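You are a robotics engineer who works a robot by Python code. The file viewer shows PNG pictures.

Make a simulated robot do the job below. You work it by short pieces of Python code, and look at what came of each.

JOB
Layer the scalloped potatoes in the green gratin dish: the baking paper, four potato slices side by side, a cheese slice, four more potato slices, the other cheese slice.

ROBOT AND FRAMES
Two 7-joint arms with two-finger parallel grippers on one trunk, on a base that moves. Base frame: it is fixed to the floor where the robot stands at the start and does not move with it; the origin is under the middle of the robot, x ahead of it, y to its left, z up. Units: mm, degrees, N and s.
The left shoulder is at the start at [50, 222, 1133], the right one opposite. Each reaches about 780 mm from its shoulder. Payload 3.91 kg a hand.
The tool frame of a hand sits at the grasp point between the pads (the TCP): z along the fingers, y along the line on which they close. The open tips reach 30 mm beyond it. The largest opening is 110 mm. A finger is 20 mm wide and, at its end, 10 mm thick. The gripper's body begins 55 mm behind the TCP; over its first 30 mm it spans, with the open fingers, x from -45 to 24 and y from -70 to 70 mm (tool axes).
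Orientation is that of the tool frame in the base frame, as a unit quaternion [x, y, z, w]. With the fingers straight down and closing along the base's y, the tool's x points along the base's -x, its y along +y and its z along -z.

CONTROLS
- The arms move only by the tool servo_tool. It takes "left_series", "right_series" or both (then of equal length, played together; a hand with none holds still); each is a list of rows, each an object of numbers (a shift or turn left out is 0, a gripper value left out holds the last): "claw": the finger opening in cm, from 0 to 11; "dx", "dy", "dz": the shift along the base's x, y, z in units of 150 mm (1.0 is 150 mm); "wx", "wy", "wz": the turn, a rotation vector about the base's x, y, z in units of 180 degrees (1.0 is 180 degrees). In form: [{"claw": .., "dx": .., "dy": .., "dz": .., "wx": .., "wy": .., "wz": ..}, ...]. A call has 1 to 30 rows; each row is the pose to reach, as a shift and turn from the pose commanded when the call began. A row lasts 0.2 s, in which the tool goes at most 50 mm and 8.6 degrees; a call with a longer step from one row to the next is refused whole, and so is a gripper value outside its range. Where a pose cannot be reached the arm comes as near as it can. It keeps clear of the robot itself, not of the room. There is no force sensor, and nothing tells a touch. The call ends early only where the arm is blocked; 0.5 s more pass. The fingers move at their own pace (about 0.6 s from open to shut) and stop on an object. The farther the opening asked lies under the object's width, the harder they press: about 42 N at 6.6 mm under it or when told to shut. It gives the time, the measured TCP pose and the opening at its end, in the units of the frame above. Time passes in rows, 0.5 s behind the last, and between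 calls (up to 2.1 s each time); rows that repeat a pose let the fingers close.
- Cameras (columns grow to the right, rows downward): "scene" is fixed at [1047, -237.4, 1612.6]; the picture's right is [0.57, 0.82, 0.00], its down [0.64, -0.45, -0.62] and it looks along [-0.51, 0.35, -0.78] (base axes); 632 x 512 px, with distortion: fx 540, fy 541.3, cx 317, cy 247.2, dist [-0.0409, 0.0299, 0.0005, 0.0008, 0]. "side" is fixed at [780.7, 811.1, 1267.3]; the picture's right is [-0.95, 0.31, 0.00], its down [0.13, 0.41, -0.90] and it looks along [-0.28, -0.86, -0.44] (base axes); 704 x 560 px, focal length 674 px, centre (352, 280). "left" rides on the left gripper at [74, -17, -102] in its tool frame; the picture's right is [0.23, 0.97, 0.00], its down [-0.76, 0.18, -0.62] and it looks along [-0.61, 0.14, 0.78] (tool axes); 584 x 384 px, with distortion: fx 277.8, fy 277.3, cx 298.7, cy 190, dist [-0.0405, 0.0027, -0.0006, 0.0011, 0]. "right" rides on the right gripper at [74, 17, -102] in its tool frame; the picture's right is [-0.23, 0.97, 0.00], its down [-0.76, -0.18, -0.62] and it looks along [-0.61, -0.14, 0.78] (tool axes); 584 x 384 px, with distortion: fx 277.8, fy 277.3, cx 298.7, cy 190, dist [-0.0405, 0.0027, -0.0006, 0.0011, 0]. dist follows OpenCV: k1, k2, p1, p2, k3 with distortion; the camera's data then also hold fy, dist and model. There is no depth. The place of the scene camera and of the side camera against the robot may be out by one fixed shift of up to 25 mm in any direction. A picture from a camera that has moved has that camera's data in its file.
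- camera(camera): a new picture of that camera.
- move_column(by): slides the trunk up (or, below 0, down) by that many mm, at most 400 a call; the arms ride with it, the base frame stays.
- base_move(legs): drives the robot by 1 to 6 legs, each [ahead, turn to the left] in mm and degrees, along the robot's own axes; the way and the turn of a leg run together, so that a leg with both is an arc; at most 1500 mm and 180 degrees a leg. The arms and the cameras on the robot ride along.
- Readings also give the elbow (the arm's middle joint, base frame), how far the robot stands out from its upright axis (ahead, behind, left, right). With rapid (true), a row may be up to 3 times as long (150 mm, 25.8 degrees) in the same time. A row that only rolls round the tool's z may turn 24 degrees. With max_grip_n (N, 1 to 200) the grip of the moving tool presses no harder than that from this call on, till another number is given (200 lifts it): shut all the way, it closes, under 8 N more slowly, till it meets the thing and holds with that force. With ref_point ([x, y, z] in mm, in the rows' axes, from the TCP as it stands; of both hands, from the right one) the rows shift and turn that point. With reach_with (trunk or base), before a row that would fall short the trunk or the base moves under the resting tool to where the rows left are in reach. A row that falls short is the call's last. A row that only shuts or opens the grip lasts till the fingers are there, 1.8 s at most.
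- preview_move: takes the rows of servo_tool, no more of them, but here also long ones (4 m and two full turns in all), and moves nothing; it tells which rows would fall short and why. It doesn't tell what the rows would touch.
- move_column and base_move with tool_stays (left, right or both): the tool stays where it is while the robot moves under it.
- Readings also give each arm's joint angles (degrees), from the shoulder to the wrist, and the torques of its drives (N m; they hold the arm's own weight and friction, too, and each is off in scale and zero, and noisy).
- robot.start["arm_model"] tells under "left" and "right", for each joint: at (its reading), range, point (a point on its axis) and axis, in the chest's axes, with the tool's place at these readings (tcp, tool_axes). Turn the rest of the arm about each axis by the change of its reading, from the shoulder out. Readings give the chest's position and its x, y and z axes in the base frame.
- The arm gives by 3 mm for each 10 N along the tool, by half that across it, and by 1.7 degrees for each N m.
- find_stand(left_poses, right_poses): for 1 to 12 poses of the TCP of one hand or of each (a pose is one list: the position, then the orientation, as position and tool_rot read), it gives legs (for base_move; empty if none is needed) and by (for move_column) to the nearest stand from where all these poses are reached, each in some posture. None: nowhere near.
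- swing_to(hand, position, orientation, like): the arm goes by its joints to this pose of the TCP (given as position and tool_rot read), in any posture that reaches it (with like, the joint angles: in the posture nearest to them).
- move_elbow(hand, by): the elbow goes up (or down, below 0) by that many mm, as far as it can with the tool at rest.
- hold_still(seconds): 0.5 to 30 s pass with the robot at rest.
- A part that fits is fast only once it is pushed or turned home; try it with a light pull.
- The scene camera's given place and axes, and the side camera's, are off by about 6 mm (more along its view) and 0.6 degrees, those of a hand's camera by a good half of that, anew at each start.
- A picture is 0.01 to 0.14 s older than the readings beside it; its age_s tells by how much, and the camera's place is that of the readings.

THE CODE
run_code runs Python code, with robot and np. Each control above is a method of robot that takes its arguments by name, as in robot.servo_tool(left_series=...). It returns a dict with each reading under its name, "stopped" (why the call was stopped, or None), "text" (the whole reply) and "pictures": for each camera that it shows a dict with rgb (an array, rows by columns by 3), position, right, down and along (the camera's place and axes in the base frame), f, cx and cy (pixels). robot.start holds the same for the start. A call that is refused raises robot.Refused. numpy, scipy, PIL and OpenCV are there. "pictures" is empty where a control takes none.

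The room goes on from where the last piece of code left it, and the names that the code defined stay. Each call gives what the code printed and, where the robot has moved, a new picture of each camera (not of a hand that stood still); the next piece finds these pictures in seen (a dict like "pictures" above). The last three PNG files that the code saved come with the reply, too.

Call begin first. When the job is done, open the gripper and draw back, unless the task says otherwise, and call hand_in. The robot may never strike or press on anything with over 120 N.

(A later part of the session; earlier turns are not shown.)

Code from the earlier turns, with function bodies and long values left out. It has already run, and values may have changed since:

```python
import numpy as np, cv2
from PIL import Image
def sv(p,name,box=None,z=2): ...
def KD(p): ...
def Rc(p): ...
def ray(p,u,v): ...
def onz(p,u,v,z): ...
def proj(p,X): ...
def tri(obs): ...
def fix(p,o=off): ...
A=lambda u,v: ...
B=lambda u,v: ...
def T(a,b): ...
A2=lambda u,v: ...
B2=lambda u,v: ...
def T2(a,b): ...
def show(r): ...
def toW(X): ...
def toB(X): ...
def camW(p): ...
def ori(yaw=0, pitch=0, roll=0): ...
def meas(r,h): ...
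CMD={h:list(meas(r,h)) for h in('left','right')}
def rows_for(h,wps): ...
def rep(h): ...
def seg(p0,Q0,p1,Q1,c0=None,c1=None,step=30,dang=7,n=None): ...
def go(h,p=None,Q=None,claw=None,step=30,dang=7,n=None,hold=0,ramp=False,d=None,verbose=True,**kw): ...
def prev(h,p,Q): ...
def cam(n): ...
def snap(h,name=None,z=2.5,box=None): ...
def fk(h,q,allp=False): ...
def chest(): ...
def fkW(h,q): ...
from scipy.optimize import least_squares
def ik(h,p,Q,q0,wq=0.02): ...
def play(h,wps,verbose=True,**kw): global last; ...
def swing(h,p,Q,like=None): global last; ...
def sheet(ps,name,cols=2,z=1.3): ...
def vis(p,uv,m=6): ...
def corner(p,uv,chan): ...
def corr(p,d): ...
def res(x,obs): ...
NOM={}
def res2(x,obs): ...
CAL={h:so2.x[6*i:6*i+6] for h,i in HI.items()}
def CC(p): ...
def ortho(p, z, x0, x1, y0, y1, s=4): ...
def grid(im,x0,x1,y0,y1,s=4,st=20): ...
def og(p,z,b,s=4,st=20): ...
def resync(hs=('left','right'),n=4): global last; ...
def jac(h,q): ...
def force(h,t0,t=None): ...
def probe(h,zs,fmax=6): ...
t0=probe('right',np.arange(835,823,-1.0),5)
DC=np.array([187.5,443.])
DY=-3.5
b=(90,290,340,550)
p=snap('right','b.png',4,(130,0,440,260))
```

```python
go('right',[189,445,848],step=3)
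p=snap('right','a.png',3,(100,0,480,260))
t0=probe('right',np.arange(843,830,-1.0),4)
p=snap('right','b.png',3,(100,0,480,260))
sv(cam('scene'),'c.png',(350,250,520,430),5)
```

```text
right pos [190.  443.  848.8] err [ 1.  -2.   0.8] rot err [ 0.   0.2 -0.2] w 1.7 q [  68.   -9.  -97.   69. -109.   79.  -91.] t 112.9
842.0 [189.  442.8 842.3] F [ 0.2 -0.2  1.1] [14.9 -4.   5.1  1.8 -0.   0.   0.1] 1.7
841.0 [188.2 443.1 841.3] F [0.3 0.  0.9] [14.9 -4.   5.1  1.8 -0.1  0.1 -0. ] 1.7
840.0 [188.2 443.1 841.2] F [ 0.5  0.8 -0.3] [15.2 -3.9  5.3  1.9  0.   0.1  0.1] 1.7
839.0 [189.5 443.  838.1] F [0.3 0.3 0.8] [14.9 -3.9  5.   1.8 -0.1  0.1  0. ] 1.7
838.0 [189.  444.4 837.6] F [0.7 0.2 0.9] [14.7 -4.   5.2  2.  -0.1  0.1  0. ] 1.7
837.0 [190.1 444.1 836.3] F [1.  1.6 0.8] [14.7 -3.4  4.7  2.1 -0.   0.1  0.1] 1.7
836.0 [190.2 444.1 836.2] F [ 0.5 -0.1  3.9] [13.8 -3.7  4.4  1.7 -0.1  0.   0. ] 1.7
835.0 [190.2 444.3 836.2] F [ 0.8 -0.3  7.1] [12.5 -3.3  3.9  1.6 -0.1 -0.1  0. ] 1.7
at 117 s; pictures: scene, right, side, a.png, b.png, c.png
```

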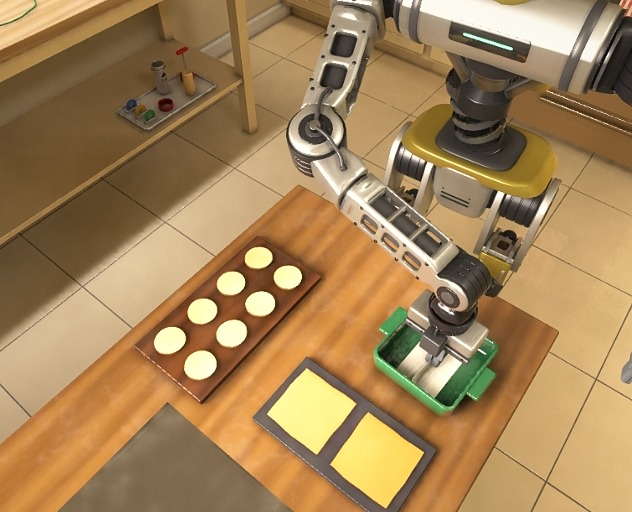

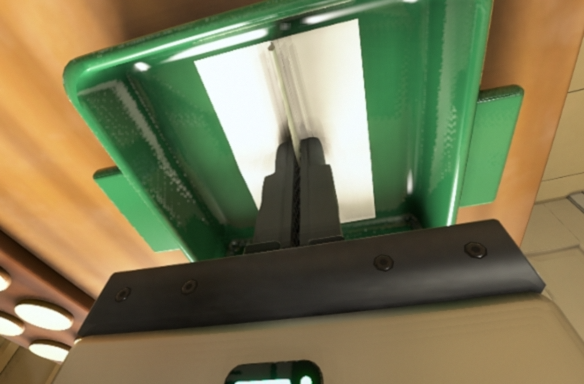

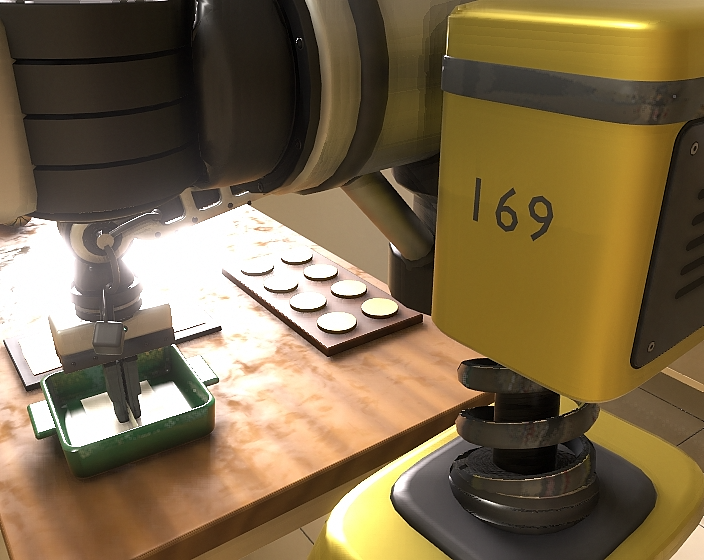

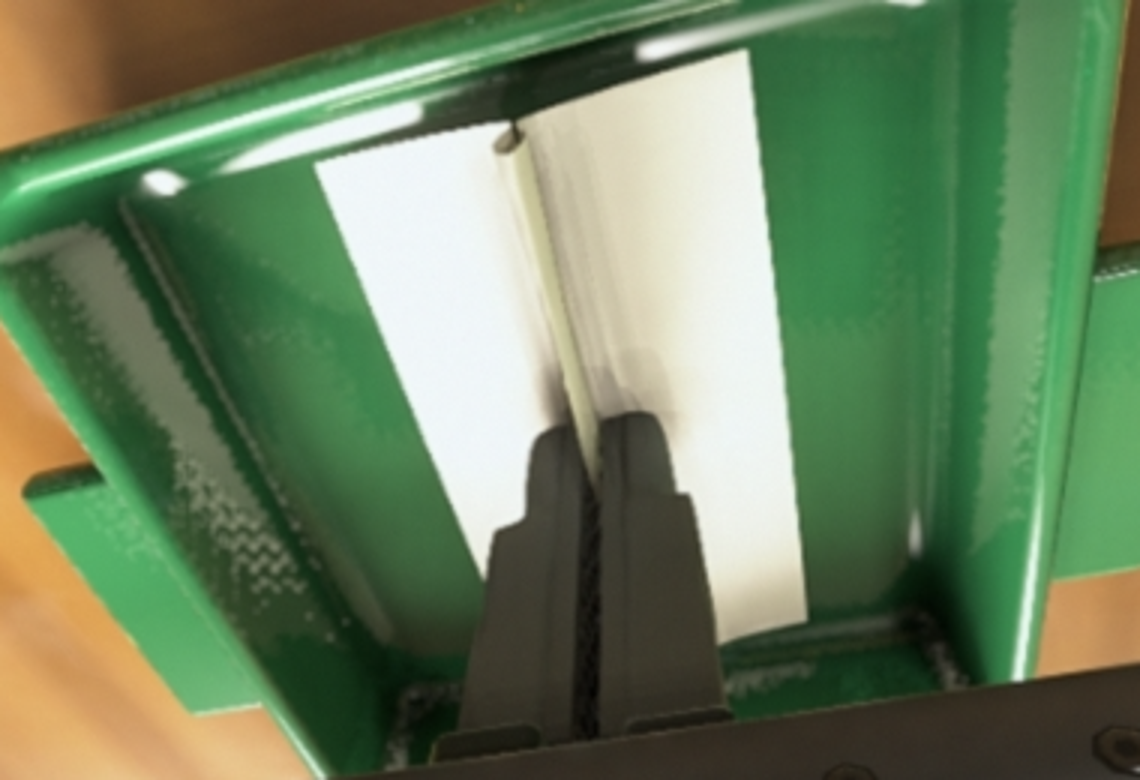

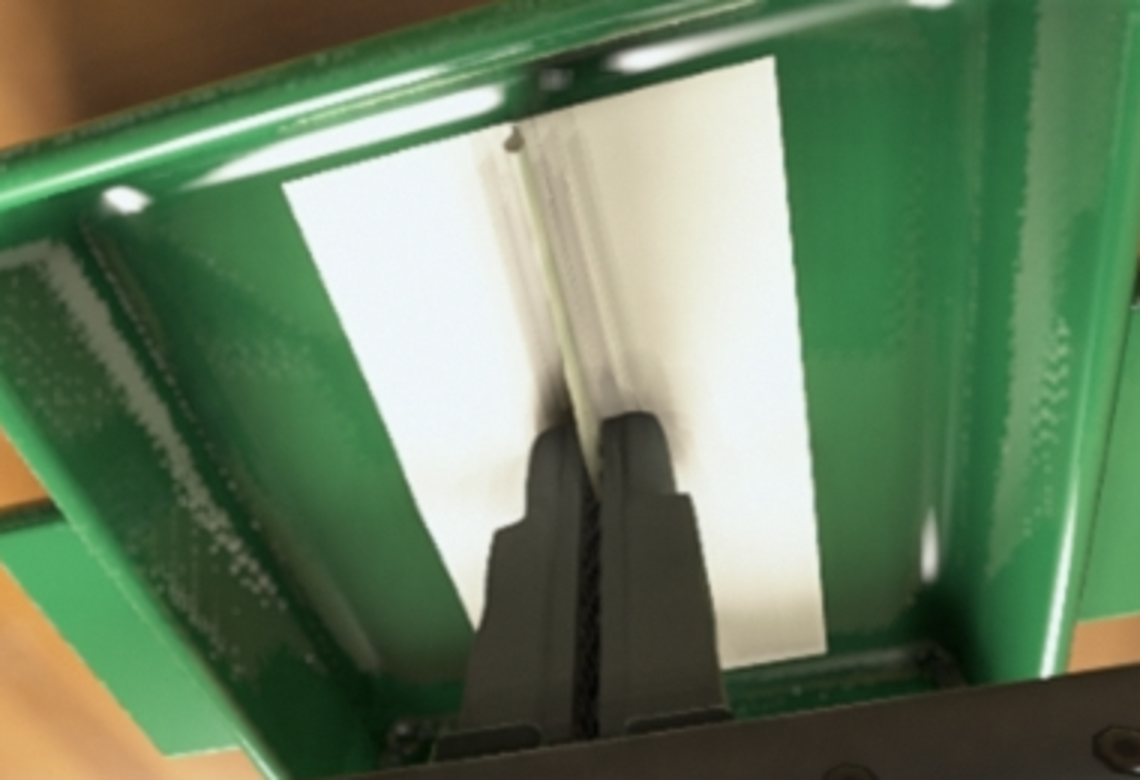

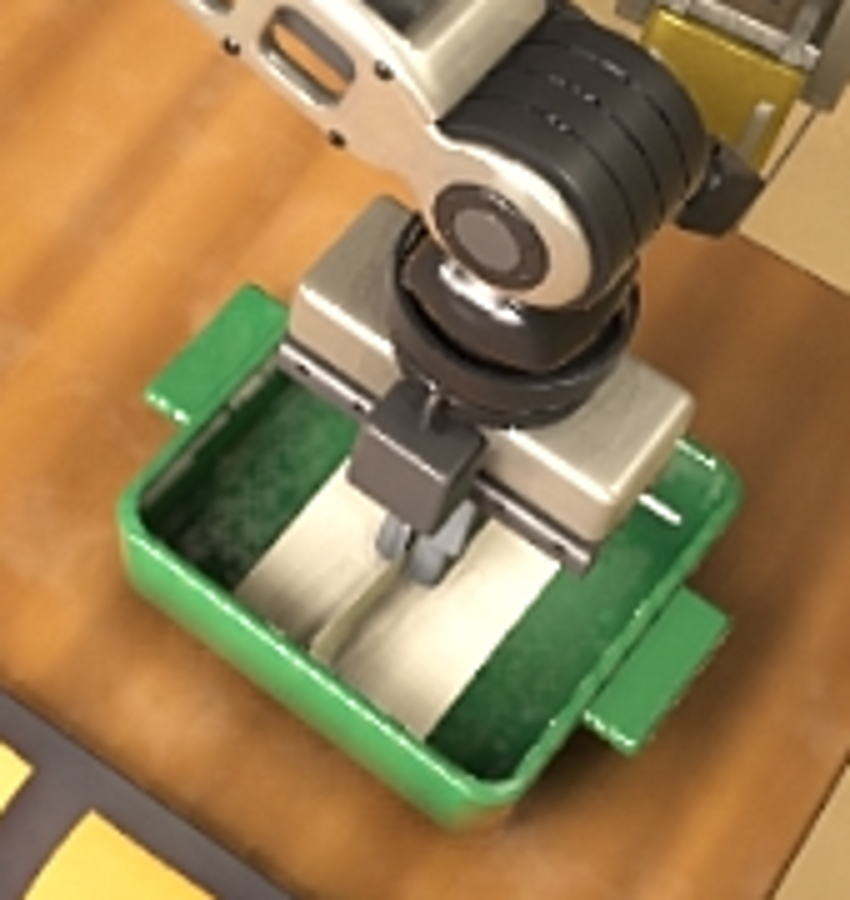

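```python
go('right',d=[0,0,0.4],verbose=False)
go('right',claw=30,n=7,ramp=True,hold=1);print(force('right',t0))
p=snap('right','a.png',3,(100,0,480,260))
go('right',claw=50,n=5,ramp=True,hold=1);print(force('right',t0))
p=snap('right','b.png',3,(100,0,480,260))
sv(cam('scene'),'c.png',(350,250,520,430),5)
```

```text
right pos [189.7 444.6 836.2] err [ 0.7 -0.4  0.8] rot err [ 0.1 -0.1  0.2] w 30.6 q [  67.   -9.  -98.   67. -110.   78.  -91.] t 119.4
[0.2 1.3 4.6]
right pos [189.7 444.6 836.2] err [ 0.7 -0.4  0.8] rot err [ 0.1 -0.1  0.3] w 49.7 q [  67.   -9.  -98.   67. -110.   78.  -91.] t 120.8
[0.5 2.5 4.5]
at 121 s; pictures: scene, right, side, a.png, b.png, c.png
```

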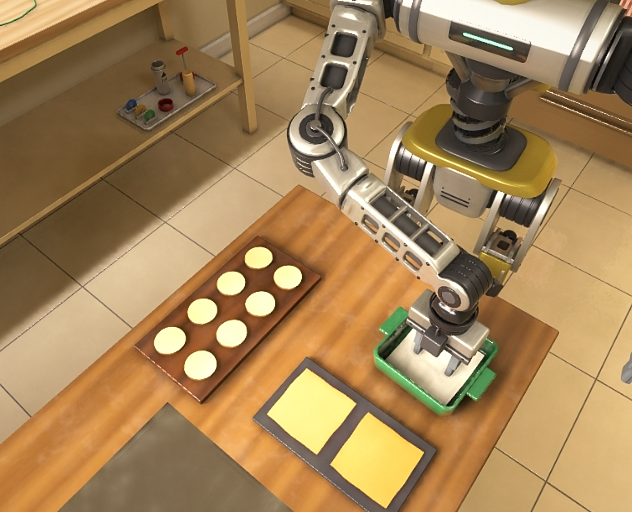

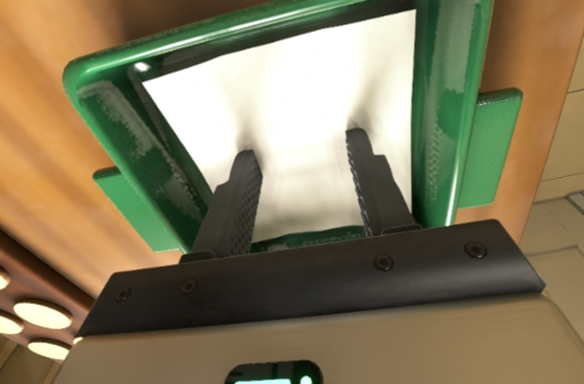

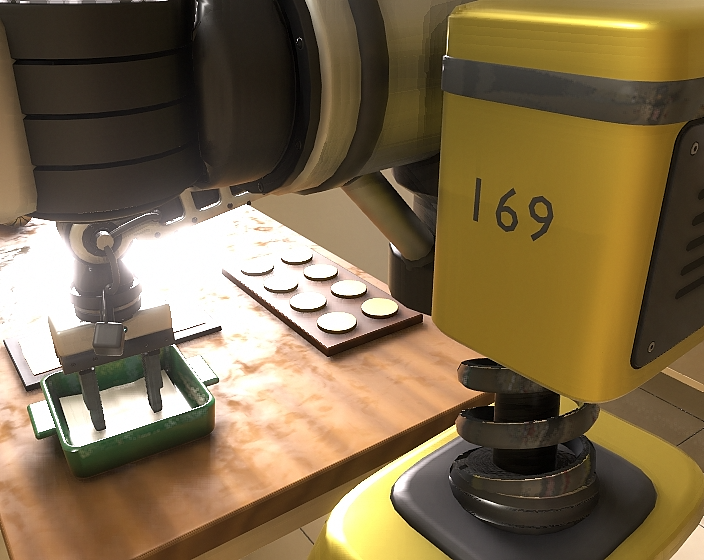

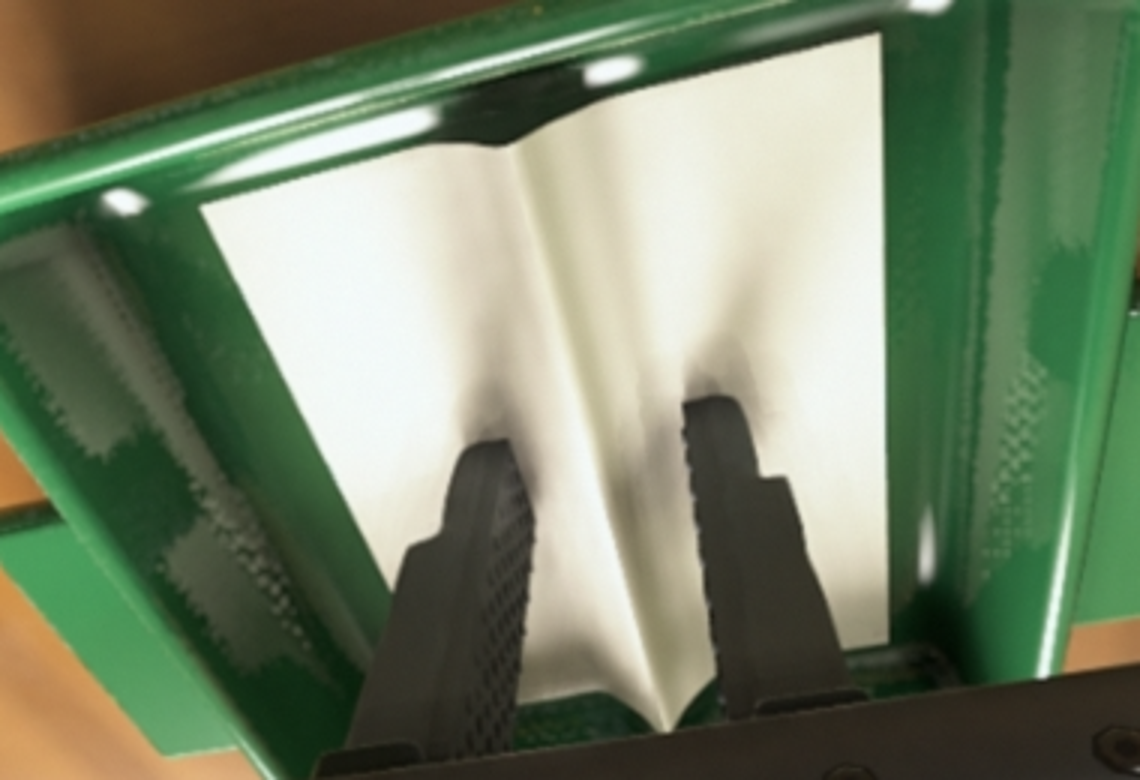

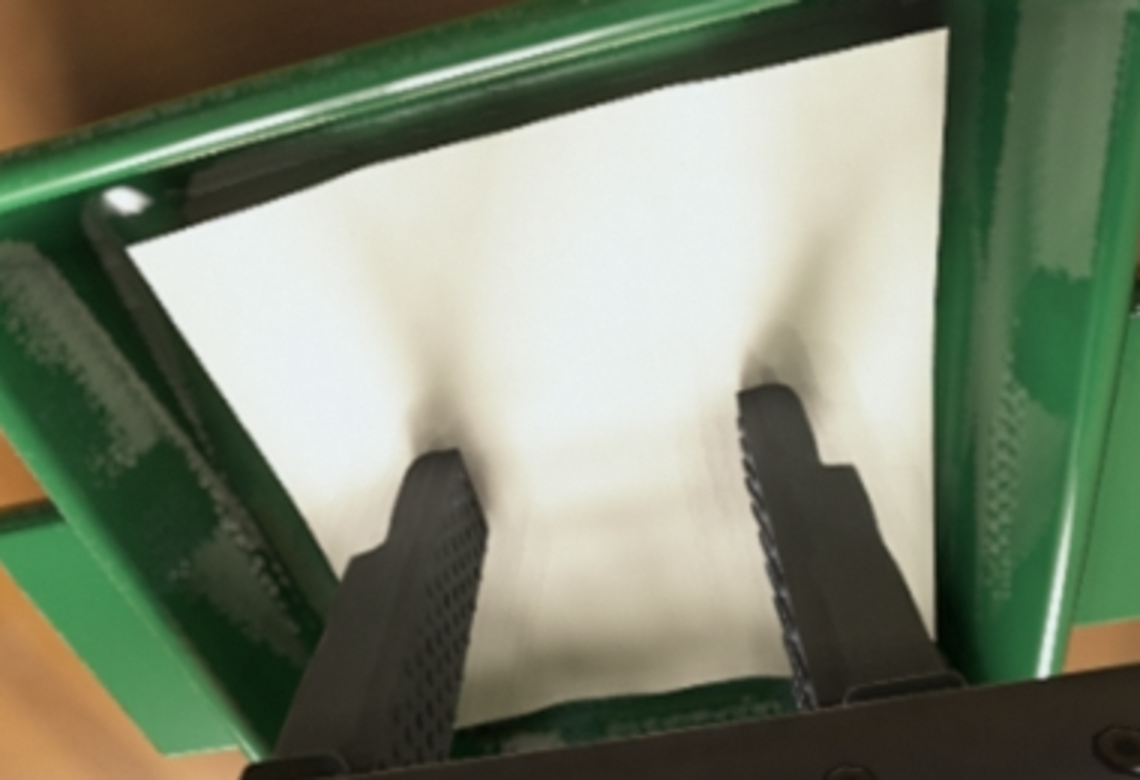

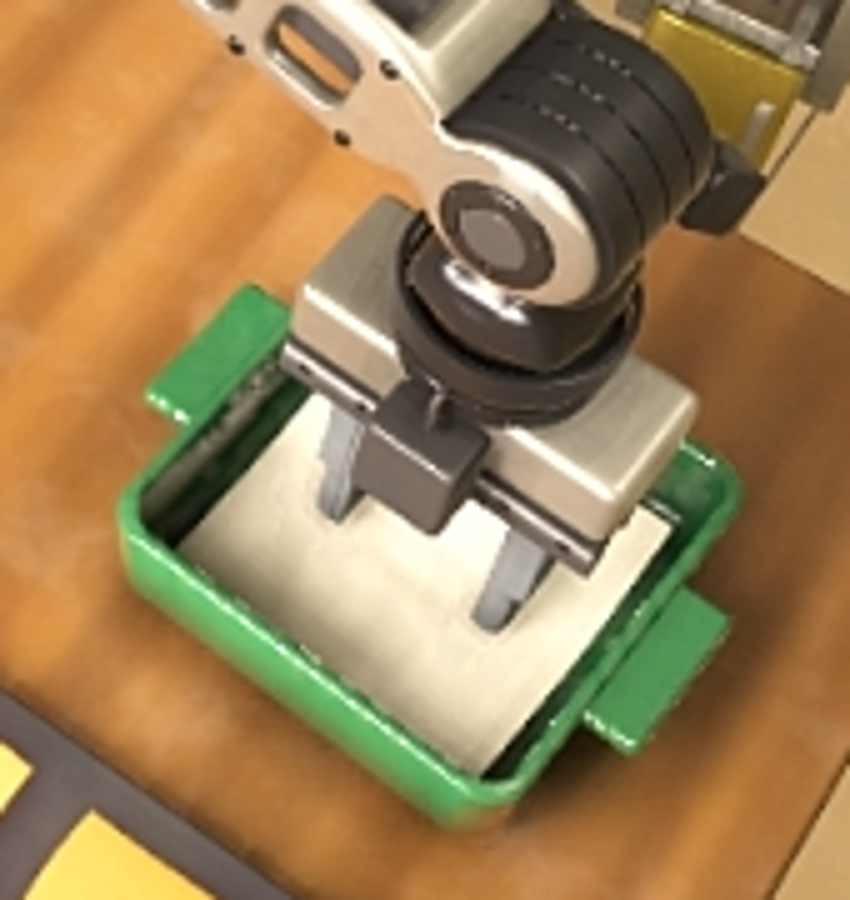

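```python
go('right',d=[0,0,8],step=2)
go('right',[170,443,930],step=15,claw=80)
p=snap('right','a.png',3,(100,0,480,260))
go('right',[190,260,960],step=30)
s1=cam('scene');s1['hand']='scene'
Image.fromarray(np.hstack([og(p,804,b,3.5),og(s1,804,b,3.5)])).save('b.png')
sv(cam('side'),'c.png',(10,320,240,490),5)
```

```text
right pos [188.8 443.3 843.4] err [-0.2 -1.7  0. ] rot err [ 0.1 -0.1  0.3] w 49.8 q [  68.   -9.  -98.   68. -109.   78.  -91.] t 122.0
right pos [169.5 442.9 928.8] err [-0.5 -0.1 -1.2] rot err [ 0.1 -0.2  0.3] w 80.1 q [  76.   -7.  -92.   81. -104.   87.  -83.] t 123.7
right pos [187.9 258.2 960.3] err [-2.1 -1.8  0.3] rot err [ 0.1 -0.2  0.3] w 80.1 q [  79.   29.  -90.  113. -101.   89.  -88.] t 125.6
at 126 s; pictures: scene, right, side, a.png, b.png, c.png
```

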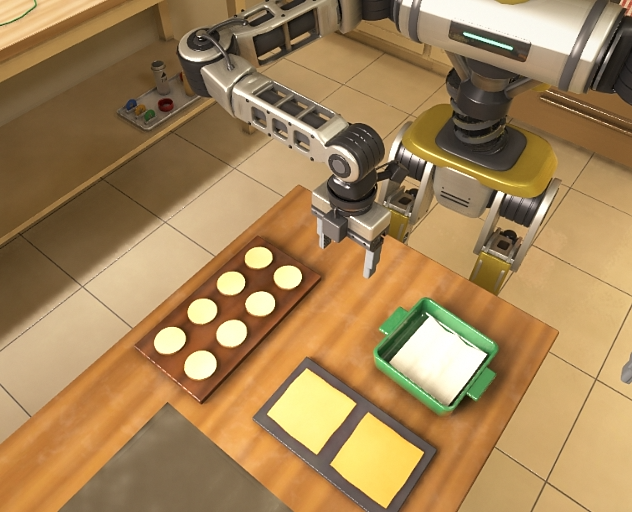

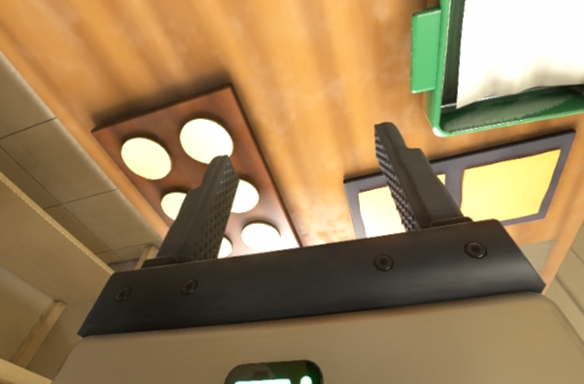

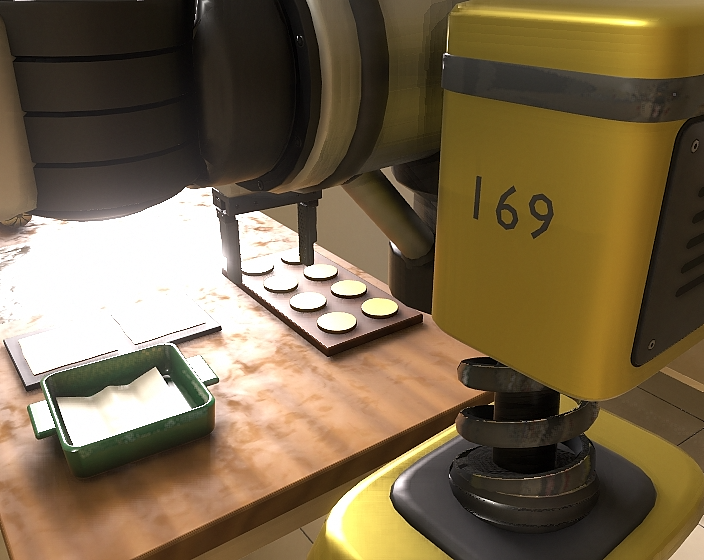

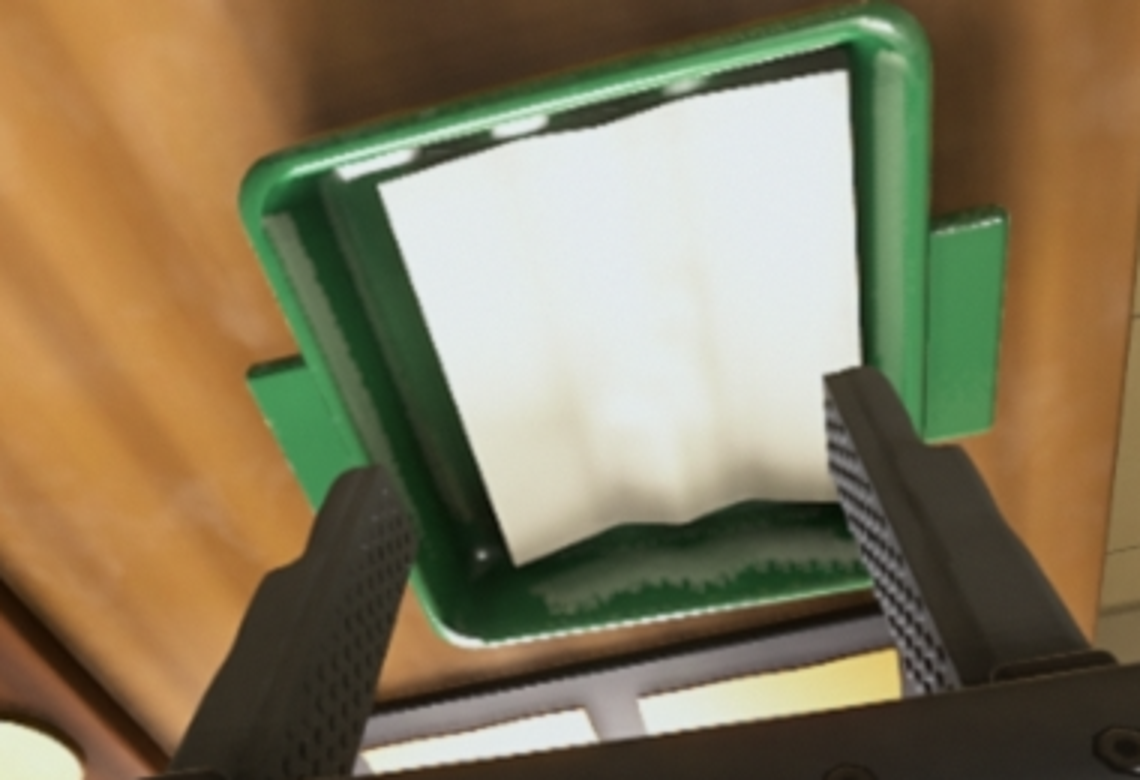

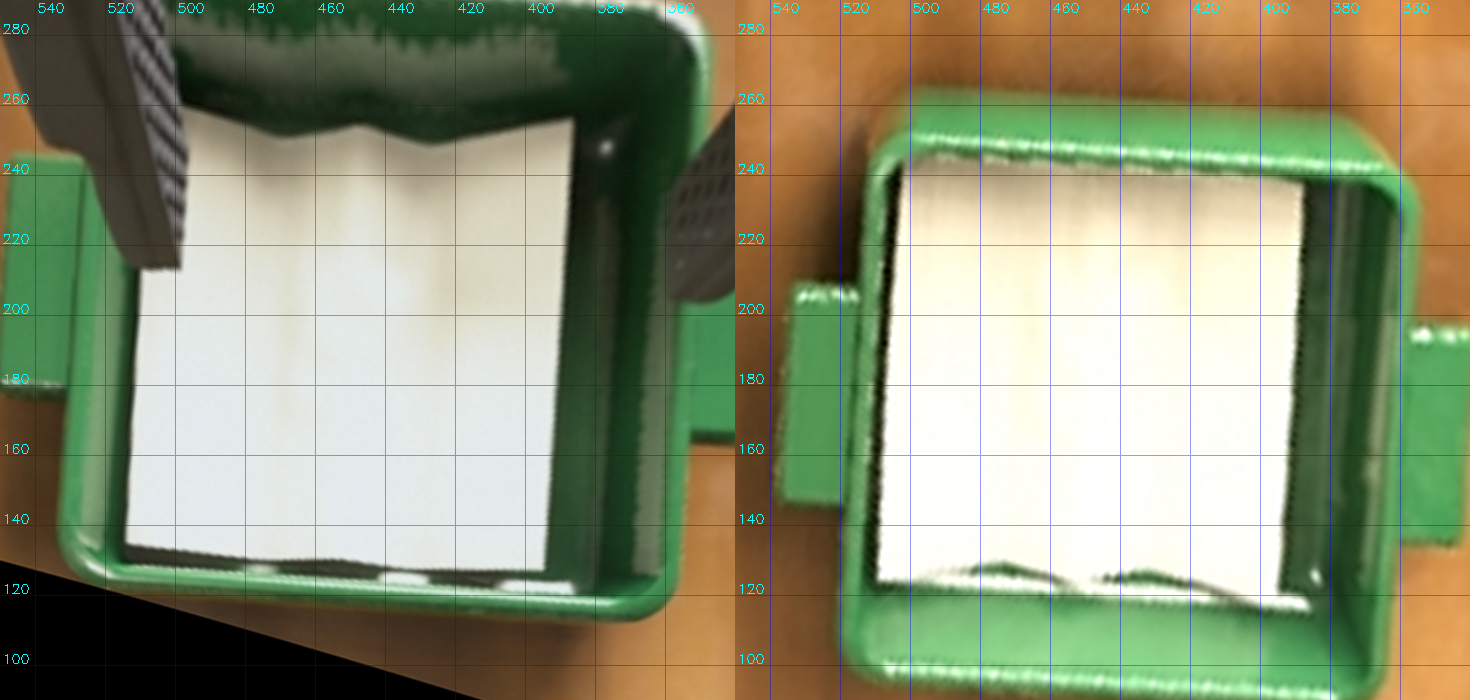

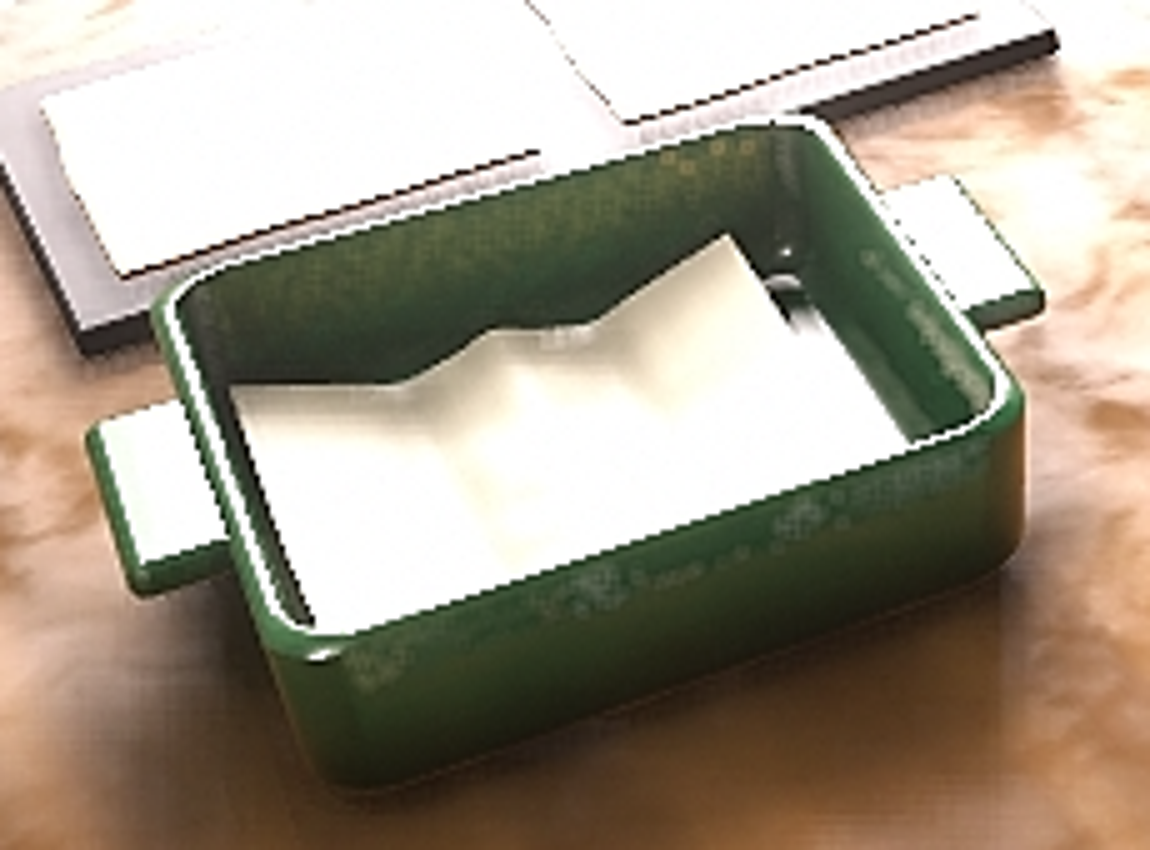

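```python
go('right',[189,451,900],ori(DY),claw=56,step=30)
go('right',[189,451,846],step=10)
go('right',[189,451,835.5],step=2,hold=1)
go('right',[188.5,446,835.5],step=1,hold=2)
p=snap('right');im1=og(p,804,b,3.5)
go('right',d=[0,0,10],step=1.5)
go('right',[170,443,930],step=15,claw=100)
p=snap('right')
Image.fromarray(np.hstack([im1,og(p,806,b,3.5)])).save('b.png')
sv(cam('side'),'c.png',(10,320,240,490),5)
```

```text
right pos [188.9 449.5 898.6] err [-0.1 -1.5 -1.4] rot err [-0.3 -0.1 -0.1] w 56.1 q [  73.   -9.  -94.   72. -105.   84.  -89.] t 127.4
right pos [189.4 448.8 845. ] err [ 0.4 -2.2 -1. ] rot err [-0.2 -0.1 -0.1] w 56.1 q [  68.  -10.  -97.   67. -109.   79.  -91.] t 128.9
right pos [188.5 450.7 837.3] err [-0.5 -0.3  1.8] rot err [-0.2 -0.1 -0.1] w 56.1 q [  67.  -11.  -98.   66. -110.   78.  -92.] t 130.3
right pos [189.4 445.3 837. ] err [ 0.9 -0.7  1.5] rot err [-0.1 -0.1 -0.1] w 56.1 q [  67.  -10.  -98.   67. -110.   78.  -91.] t 132.0
right pos [189.9 444.1 843.8] err [ 1.4 -1.9 -1.7] rot err [-0.3 -0.  -0.1] w 56.1 q [  68.   -9.  -98.   69. -109.   79.  -90.] t 133.7
right pos [169.7 442.4 931.2] err [-0.3 -0.6  1.2] rot err [-0.3 -0.2 -0.2] w 100.2 q [  76.   -7.  -92.   81. -104.   88.  -83.] t 135.3
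at 135 s; pictures: scene, right, side, b.png, c.png
```

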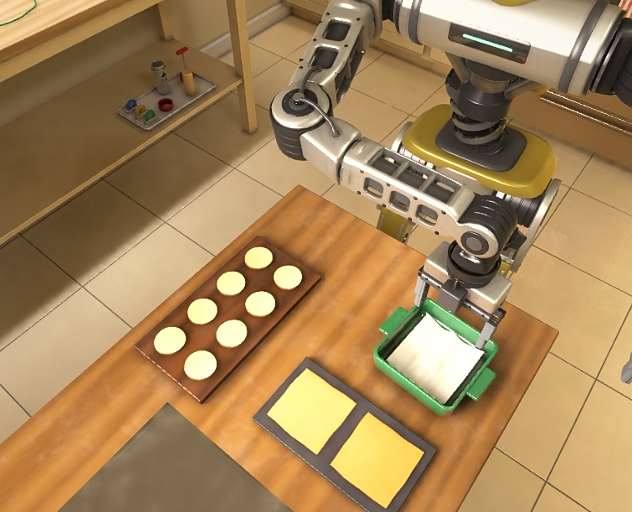

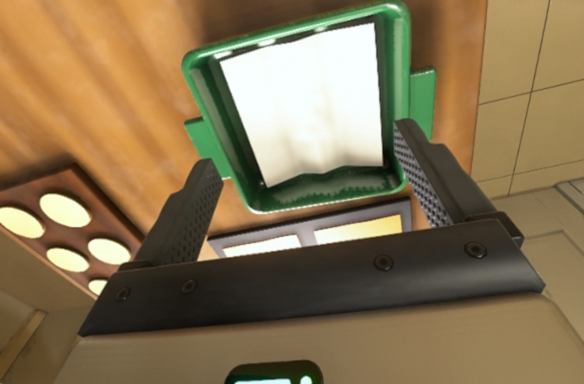

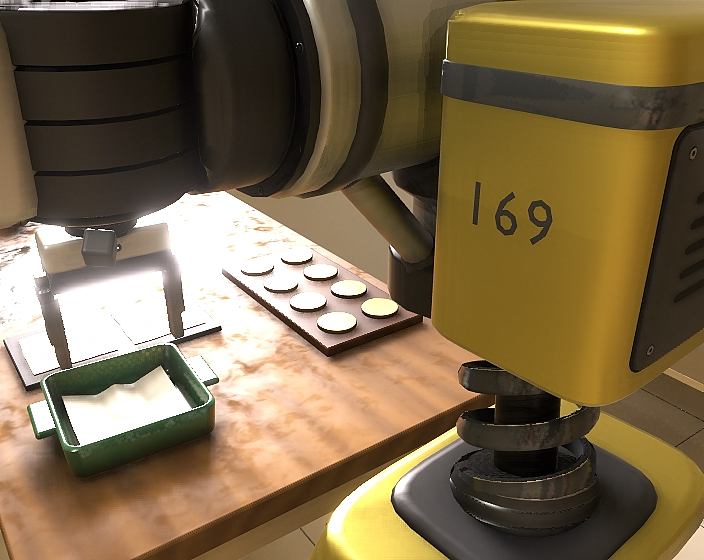

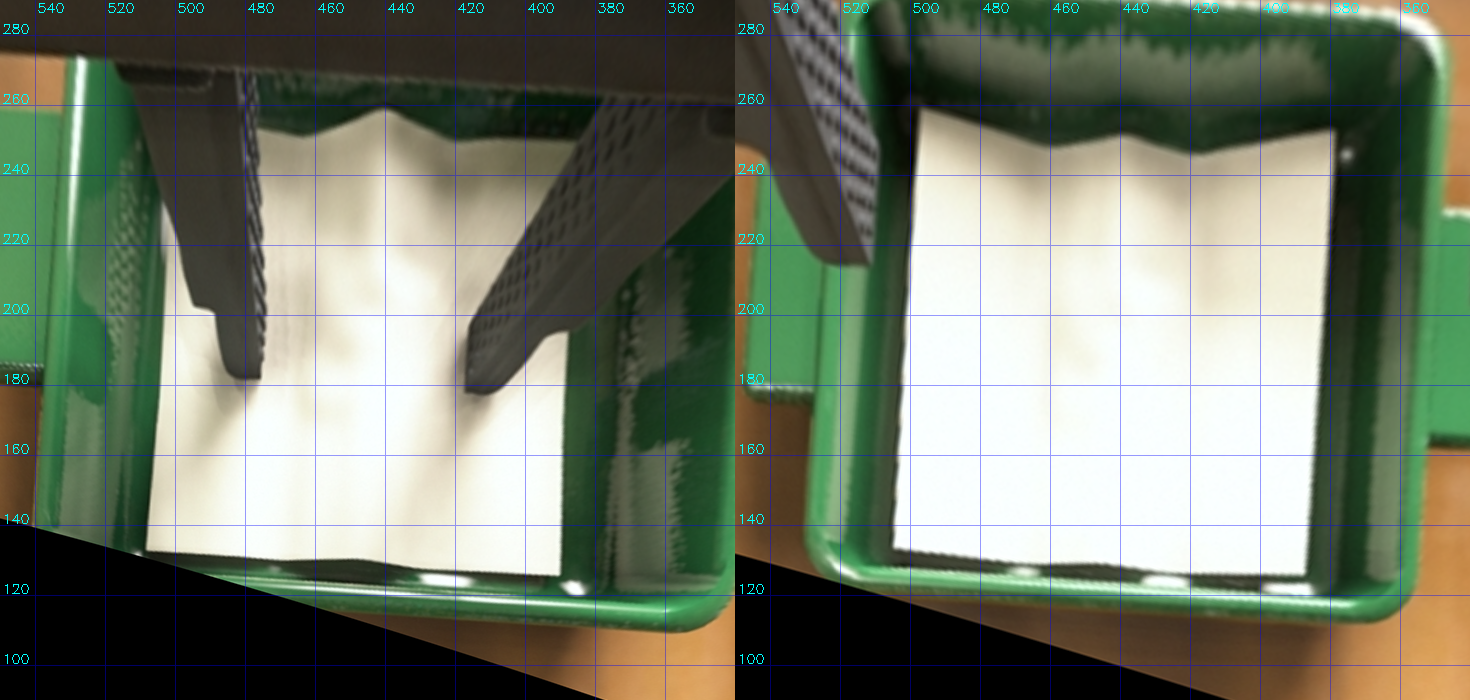

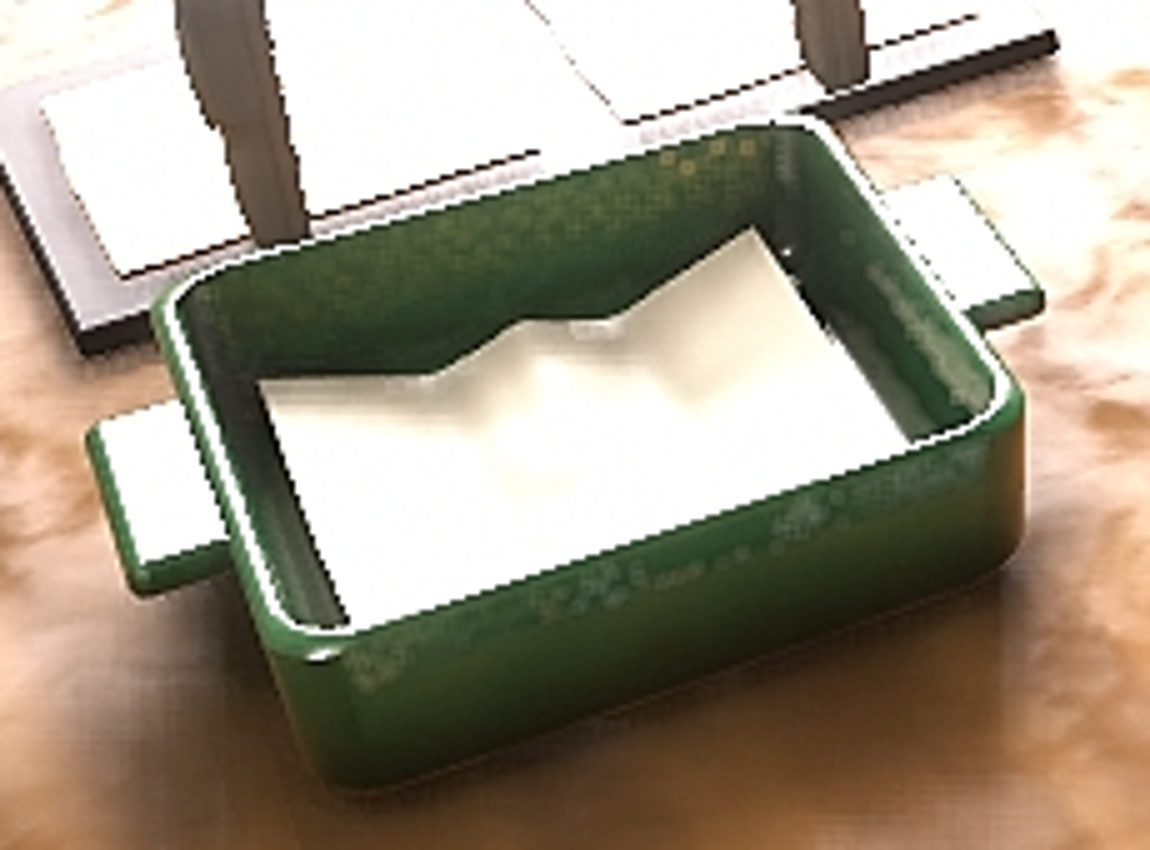

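```python
def camT(h,p=None):
    p=robot.camera(camera=h)['pictures'][h] if p is None else p
    m=corr(NOM[h],CAL[h]);P_,Q_=CMD[h];q=dict(m);q['rgb']=p['rgb'];q['hand']='T'
    q['position']=P_+Q_.apply(m['position'])
    for k in('right','down','along'): q[k]=Q_.apply(m[k])
    return q
def circ(c,xy,z,r0=26,sign=1):
    s=5;R_=40;bx=(xy[0]-R_,xy[0]+R_,xy[1]-R_,xy[1]+R_);im=ortho(c,z,*bx,s);g=cv2.GaussianBlur(im[...,1].astype(np.float32),(0,0),1.5)
    ce=np.array([0.,0.]);rr=r0
    for it,wd in enumerate((9,4,3)):
        pts=[]
        for a in np.radians(np.arange(0,360,4)):
            t=np.arange(rr-wd,rr+wd,.2);P_=ce+np.outer(t,[np.cos(a),np.sin(a)])
            v=cv2.remap(g,((R_-P_[:,1])*s-.5).astype(np.float32)[None],((R_-P_[:,0])*s-.5).astype(np.float32)[None],cv2.INTER_LINEAR)[0]
            d=-np.gradient(v);k=d.argmax()
            if d[k]>2 and v[0]>170 and 1<k<len(t)-2: pts.append(P_[k])
        pts=np.array(pts)
        f=least_squares(lambda x:np.r_[np.linalg.norm(pts-x[:2],axis=1)-x[2],(x[2]-r0)*.5],[*ce,rr],loss='cauchy',f_scale=.5);ce=f.x[:2];rr=f.x[2]
    im=grid(im,*bx,s,10);cv2.circle(im,(int((R_-ce[1])*s),int((R_-ce[0])*s)),int(rr*s),(255,0,0),1)
    return np.array(xy)+ce,rr,len(pts),im
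POT=[(214,150.5),(214,79),(288,150),(288,79.5),(362,151),(362,81),(436,152),(436,80)]
go('right',[*POT[0],920],ori(-45),step=35)
c=camT('right');a=circ(c,POT[0],820);print(a[:3])
go('right',[*a[0],872],claw=66,step=12)
c=camT('right');a2=circ(c,POT[0],820);print(a2[:3])
Image.fromarray(np.hstack([a[3],a2[3]])).save('a.png')
```

```text
right pos [212.7 148.8 920.9] err [-1.3 -1.7  0.9] rot err [0.2 0.3 0.2] w 100.2 q [  72.   49.  -88.  115. -105.   84.  -64.] t 137.5
(array([215.1, 152.1]), np.float64(25.513270857336035), 90)
right pos [214.4 149.7 871. ] err [-0.7 -2.4 -1. ] rot err [ 0.1 -0.2  0.2] w 79.0 q [  67.   47.  -91.  111. -111.   79.  -64.] t 139.0
(array([213.9, 152.7]), np.float64(25.604501306615163), 90)
at 139 s; pictures: scene, right, side, a.png
```

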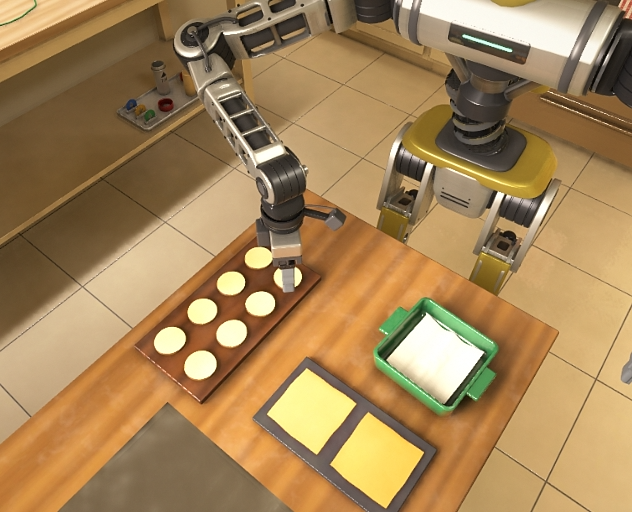

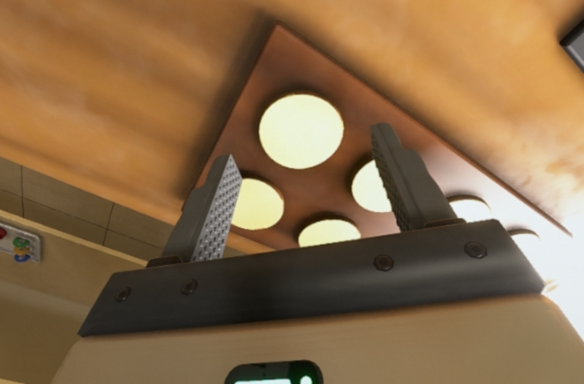

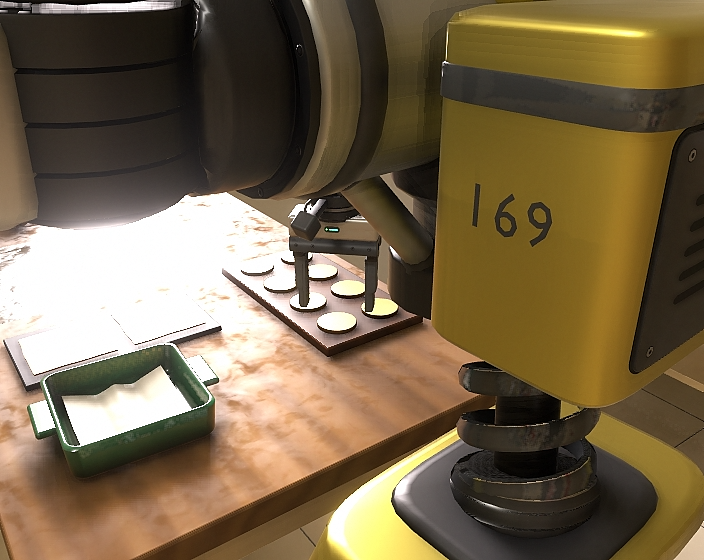

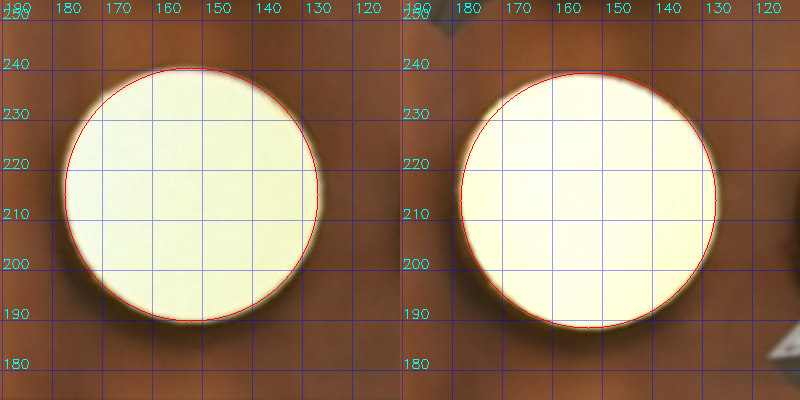

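```python
go('right',[*a2[0],860],step=6,hold=2)
t0=probe('right',np.arange(851,838,-1.0),3.5)
c=camT('right');a3=circ(c,POT[0],820);print(a3[:3])
sv(c,'a.png',(130,30,440,260),4)
```

```text
right pos [213.3 151.7 858.8] err [-0.6 -1.  -1.2] rot err [-0.1 -0.1  0.2] w 65.9 q [  66.   46.  -92.  110. -112.   78.  -64.] t 140.9
850.0 [213.2 152.4 848.8] F [-0.7 -0.2  0.7] [13.   1.4  5.3  2.  -0.1  0.1  0. ] 65.9
849.0 [214.4 151.4 849.5] F [-0.  -0.2 -0.3] [13.   1.4  5.4  2.4 -0.1  0.1  0. ] 65.9
848.0 [213.7 152.1 847.5] F [-0.6 -0.2  0.5] [12.9  1.4  5.5  2.1 -0.1  0.   0. ] 65.9
847.0 [213.7 152.1 847.4] F [-0.   0.4 -1.4] [13.4  1.6  5.6  2.3 -0.   0.1  0.1] 65.9
846.0 [214.2 151.7 845.7] F [-0.3 -0.2  0.6] [12.9  1.3  5.2  2.1 -0.1  0.1  0. ] 65.9
845.0 [213.8 151.4 845.5] F [-0.4 -0.4  0.6] [12.8  1.3  5.4  2.2 -0.1  0.1  0. ] 65.9
844.0 [213.7 152.8 844.1] F [-0.4  0.1  0.4] [12.9  1.6  5.3  2.1 -0.1  0.   0.1] 65.9
843.0 [213.8 152.8 844. ] F [-0.7 -1.2  4. ] [11.5  1.1  5.1  1.9 -0.1  0.   0. ] 65.7
(array([213.5, 153.4]), np.float64(25.13411265976539), 90)
at 145 s; pictures: scene, right, side, a.png
```

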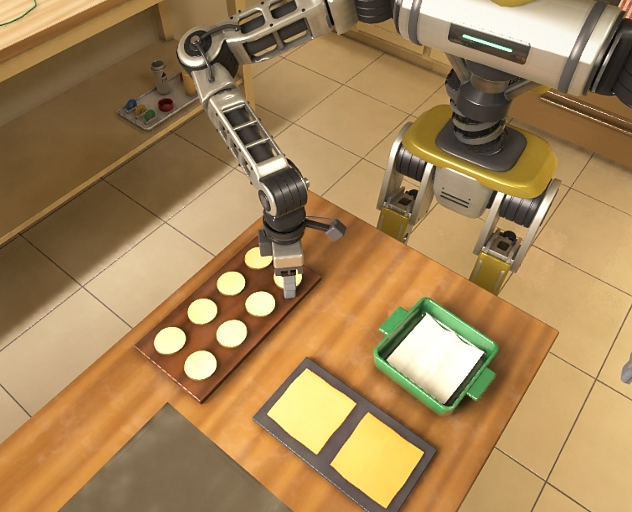

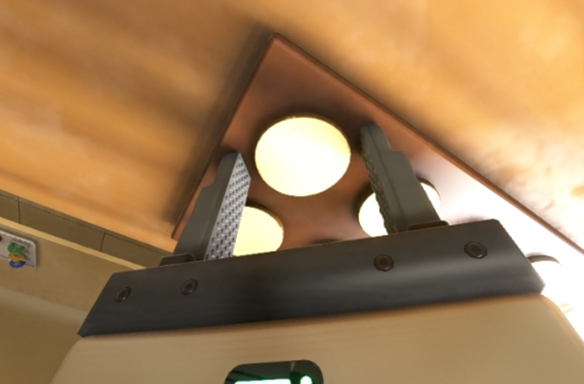

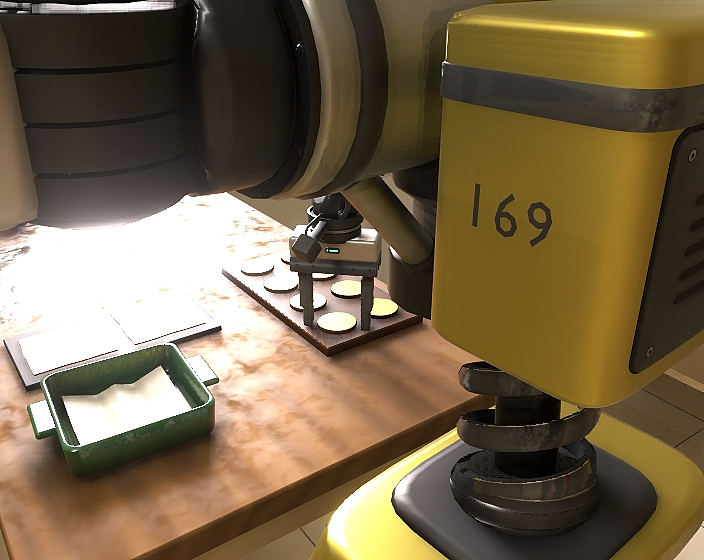

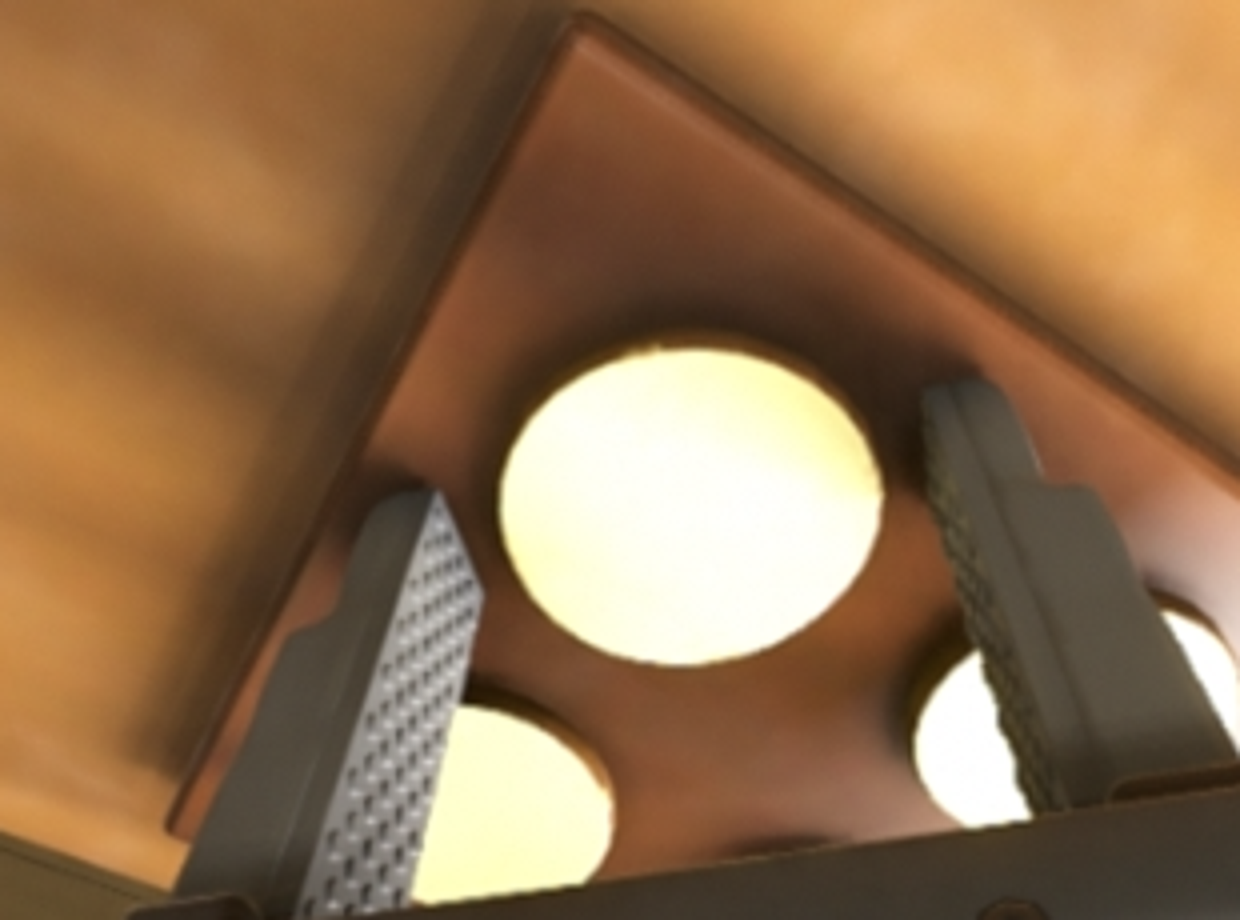

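```python
go('right',[213.7,153,844.9],verbose=False)
go('right',claw=44,n=4,ramp=True,hold=5,max_grip_n=10)
go('right',d=[0,0,15],step=4)
c=camT('right');a3=circ(c,CMD['right'][0][:2],CMD['right'][0][2]-25.3);print(a3[:3],a3[0]-CMD['right'][0][:2])
sv(c,'a.png',(130,30,440,260),4)
```

```text
right pos [213.1 152.4 844.3] err [-0.6 -0.6 -0.6] rot err [-0.1 -0.1  0. ] w 49.2 q [  65.   45.  -92.  108. -114.   76.  -64.] t 148.4
right pos [212.5 152.  858.4] err [-1.2 -1.  -1.5] rot err [-0.1 -0.1  0. ] w 49.2 q [  66.   46.  -92.  110. -113.   78.  -64.] t 149.6
(array([214.5, 152.3]), np.float64(24.774241099365806), 80) [ 0.8 -0.7]
at 150 s; pictures: scene, right, side, a.png
```

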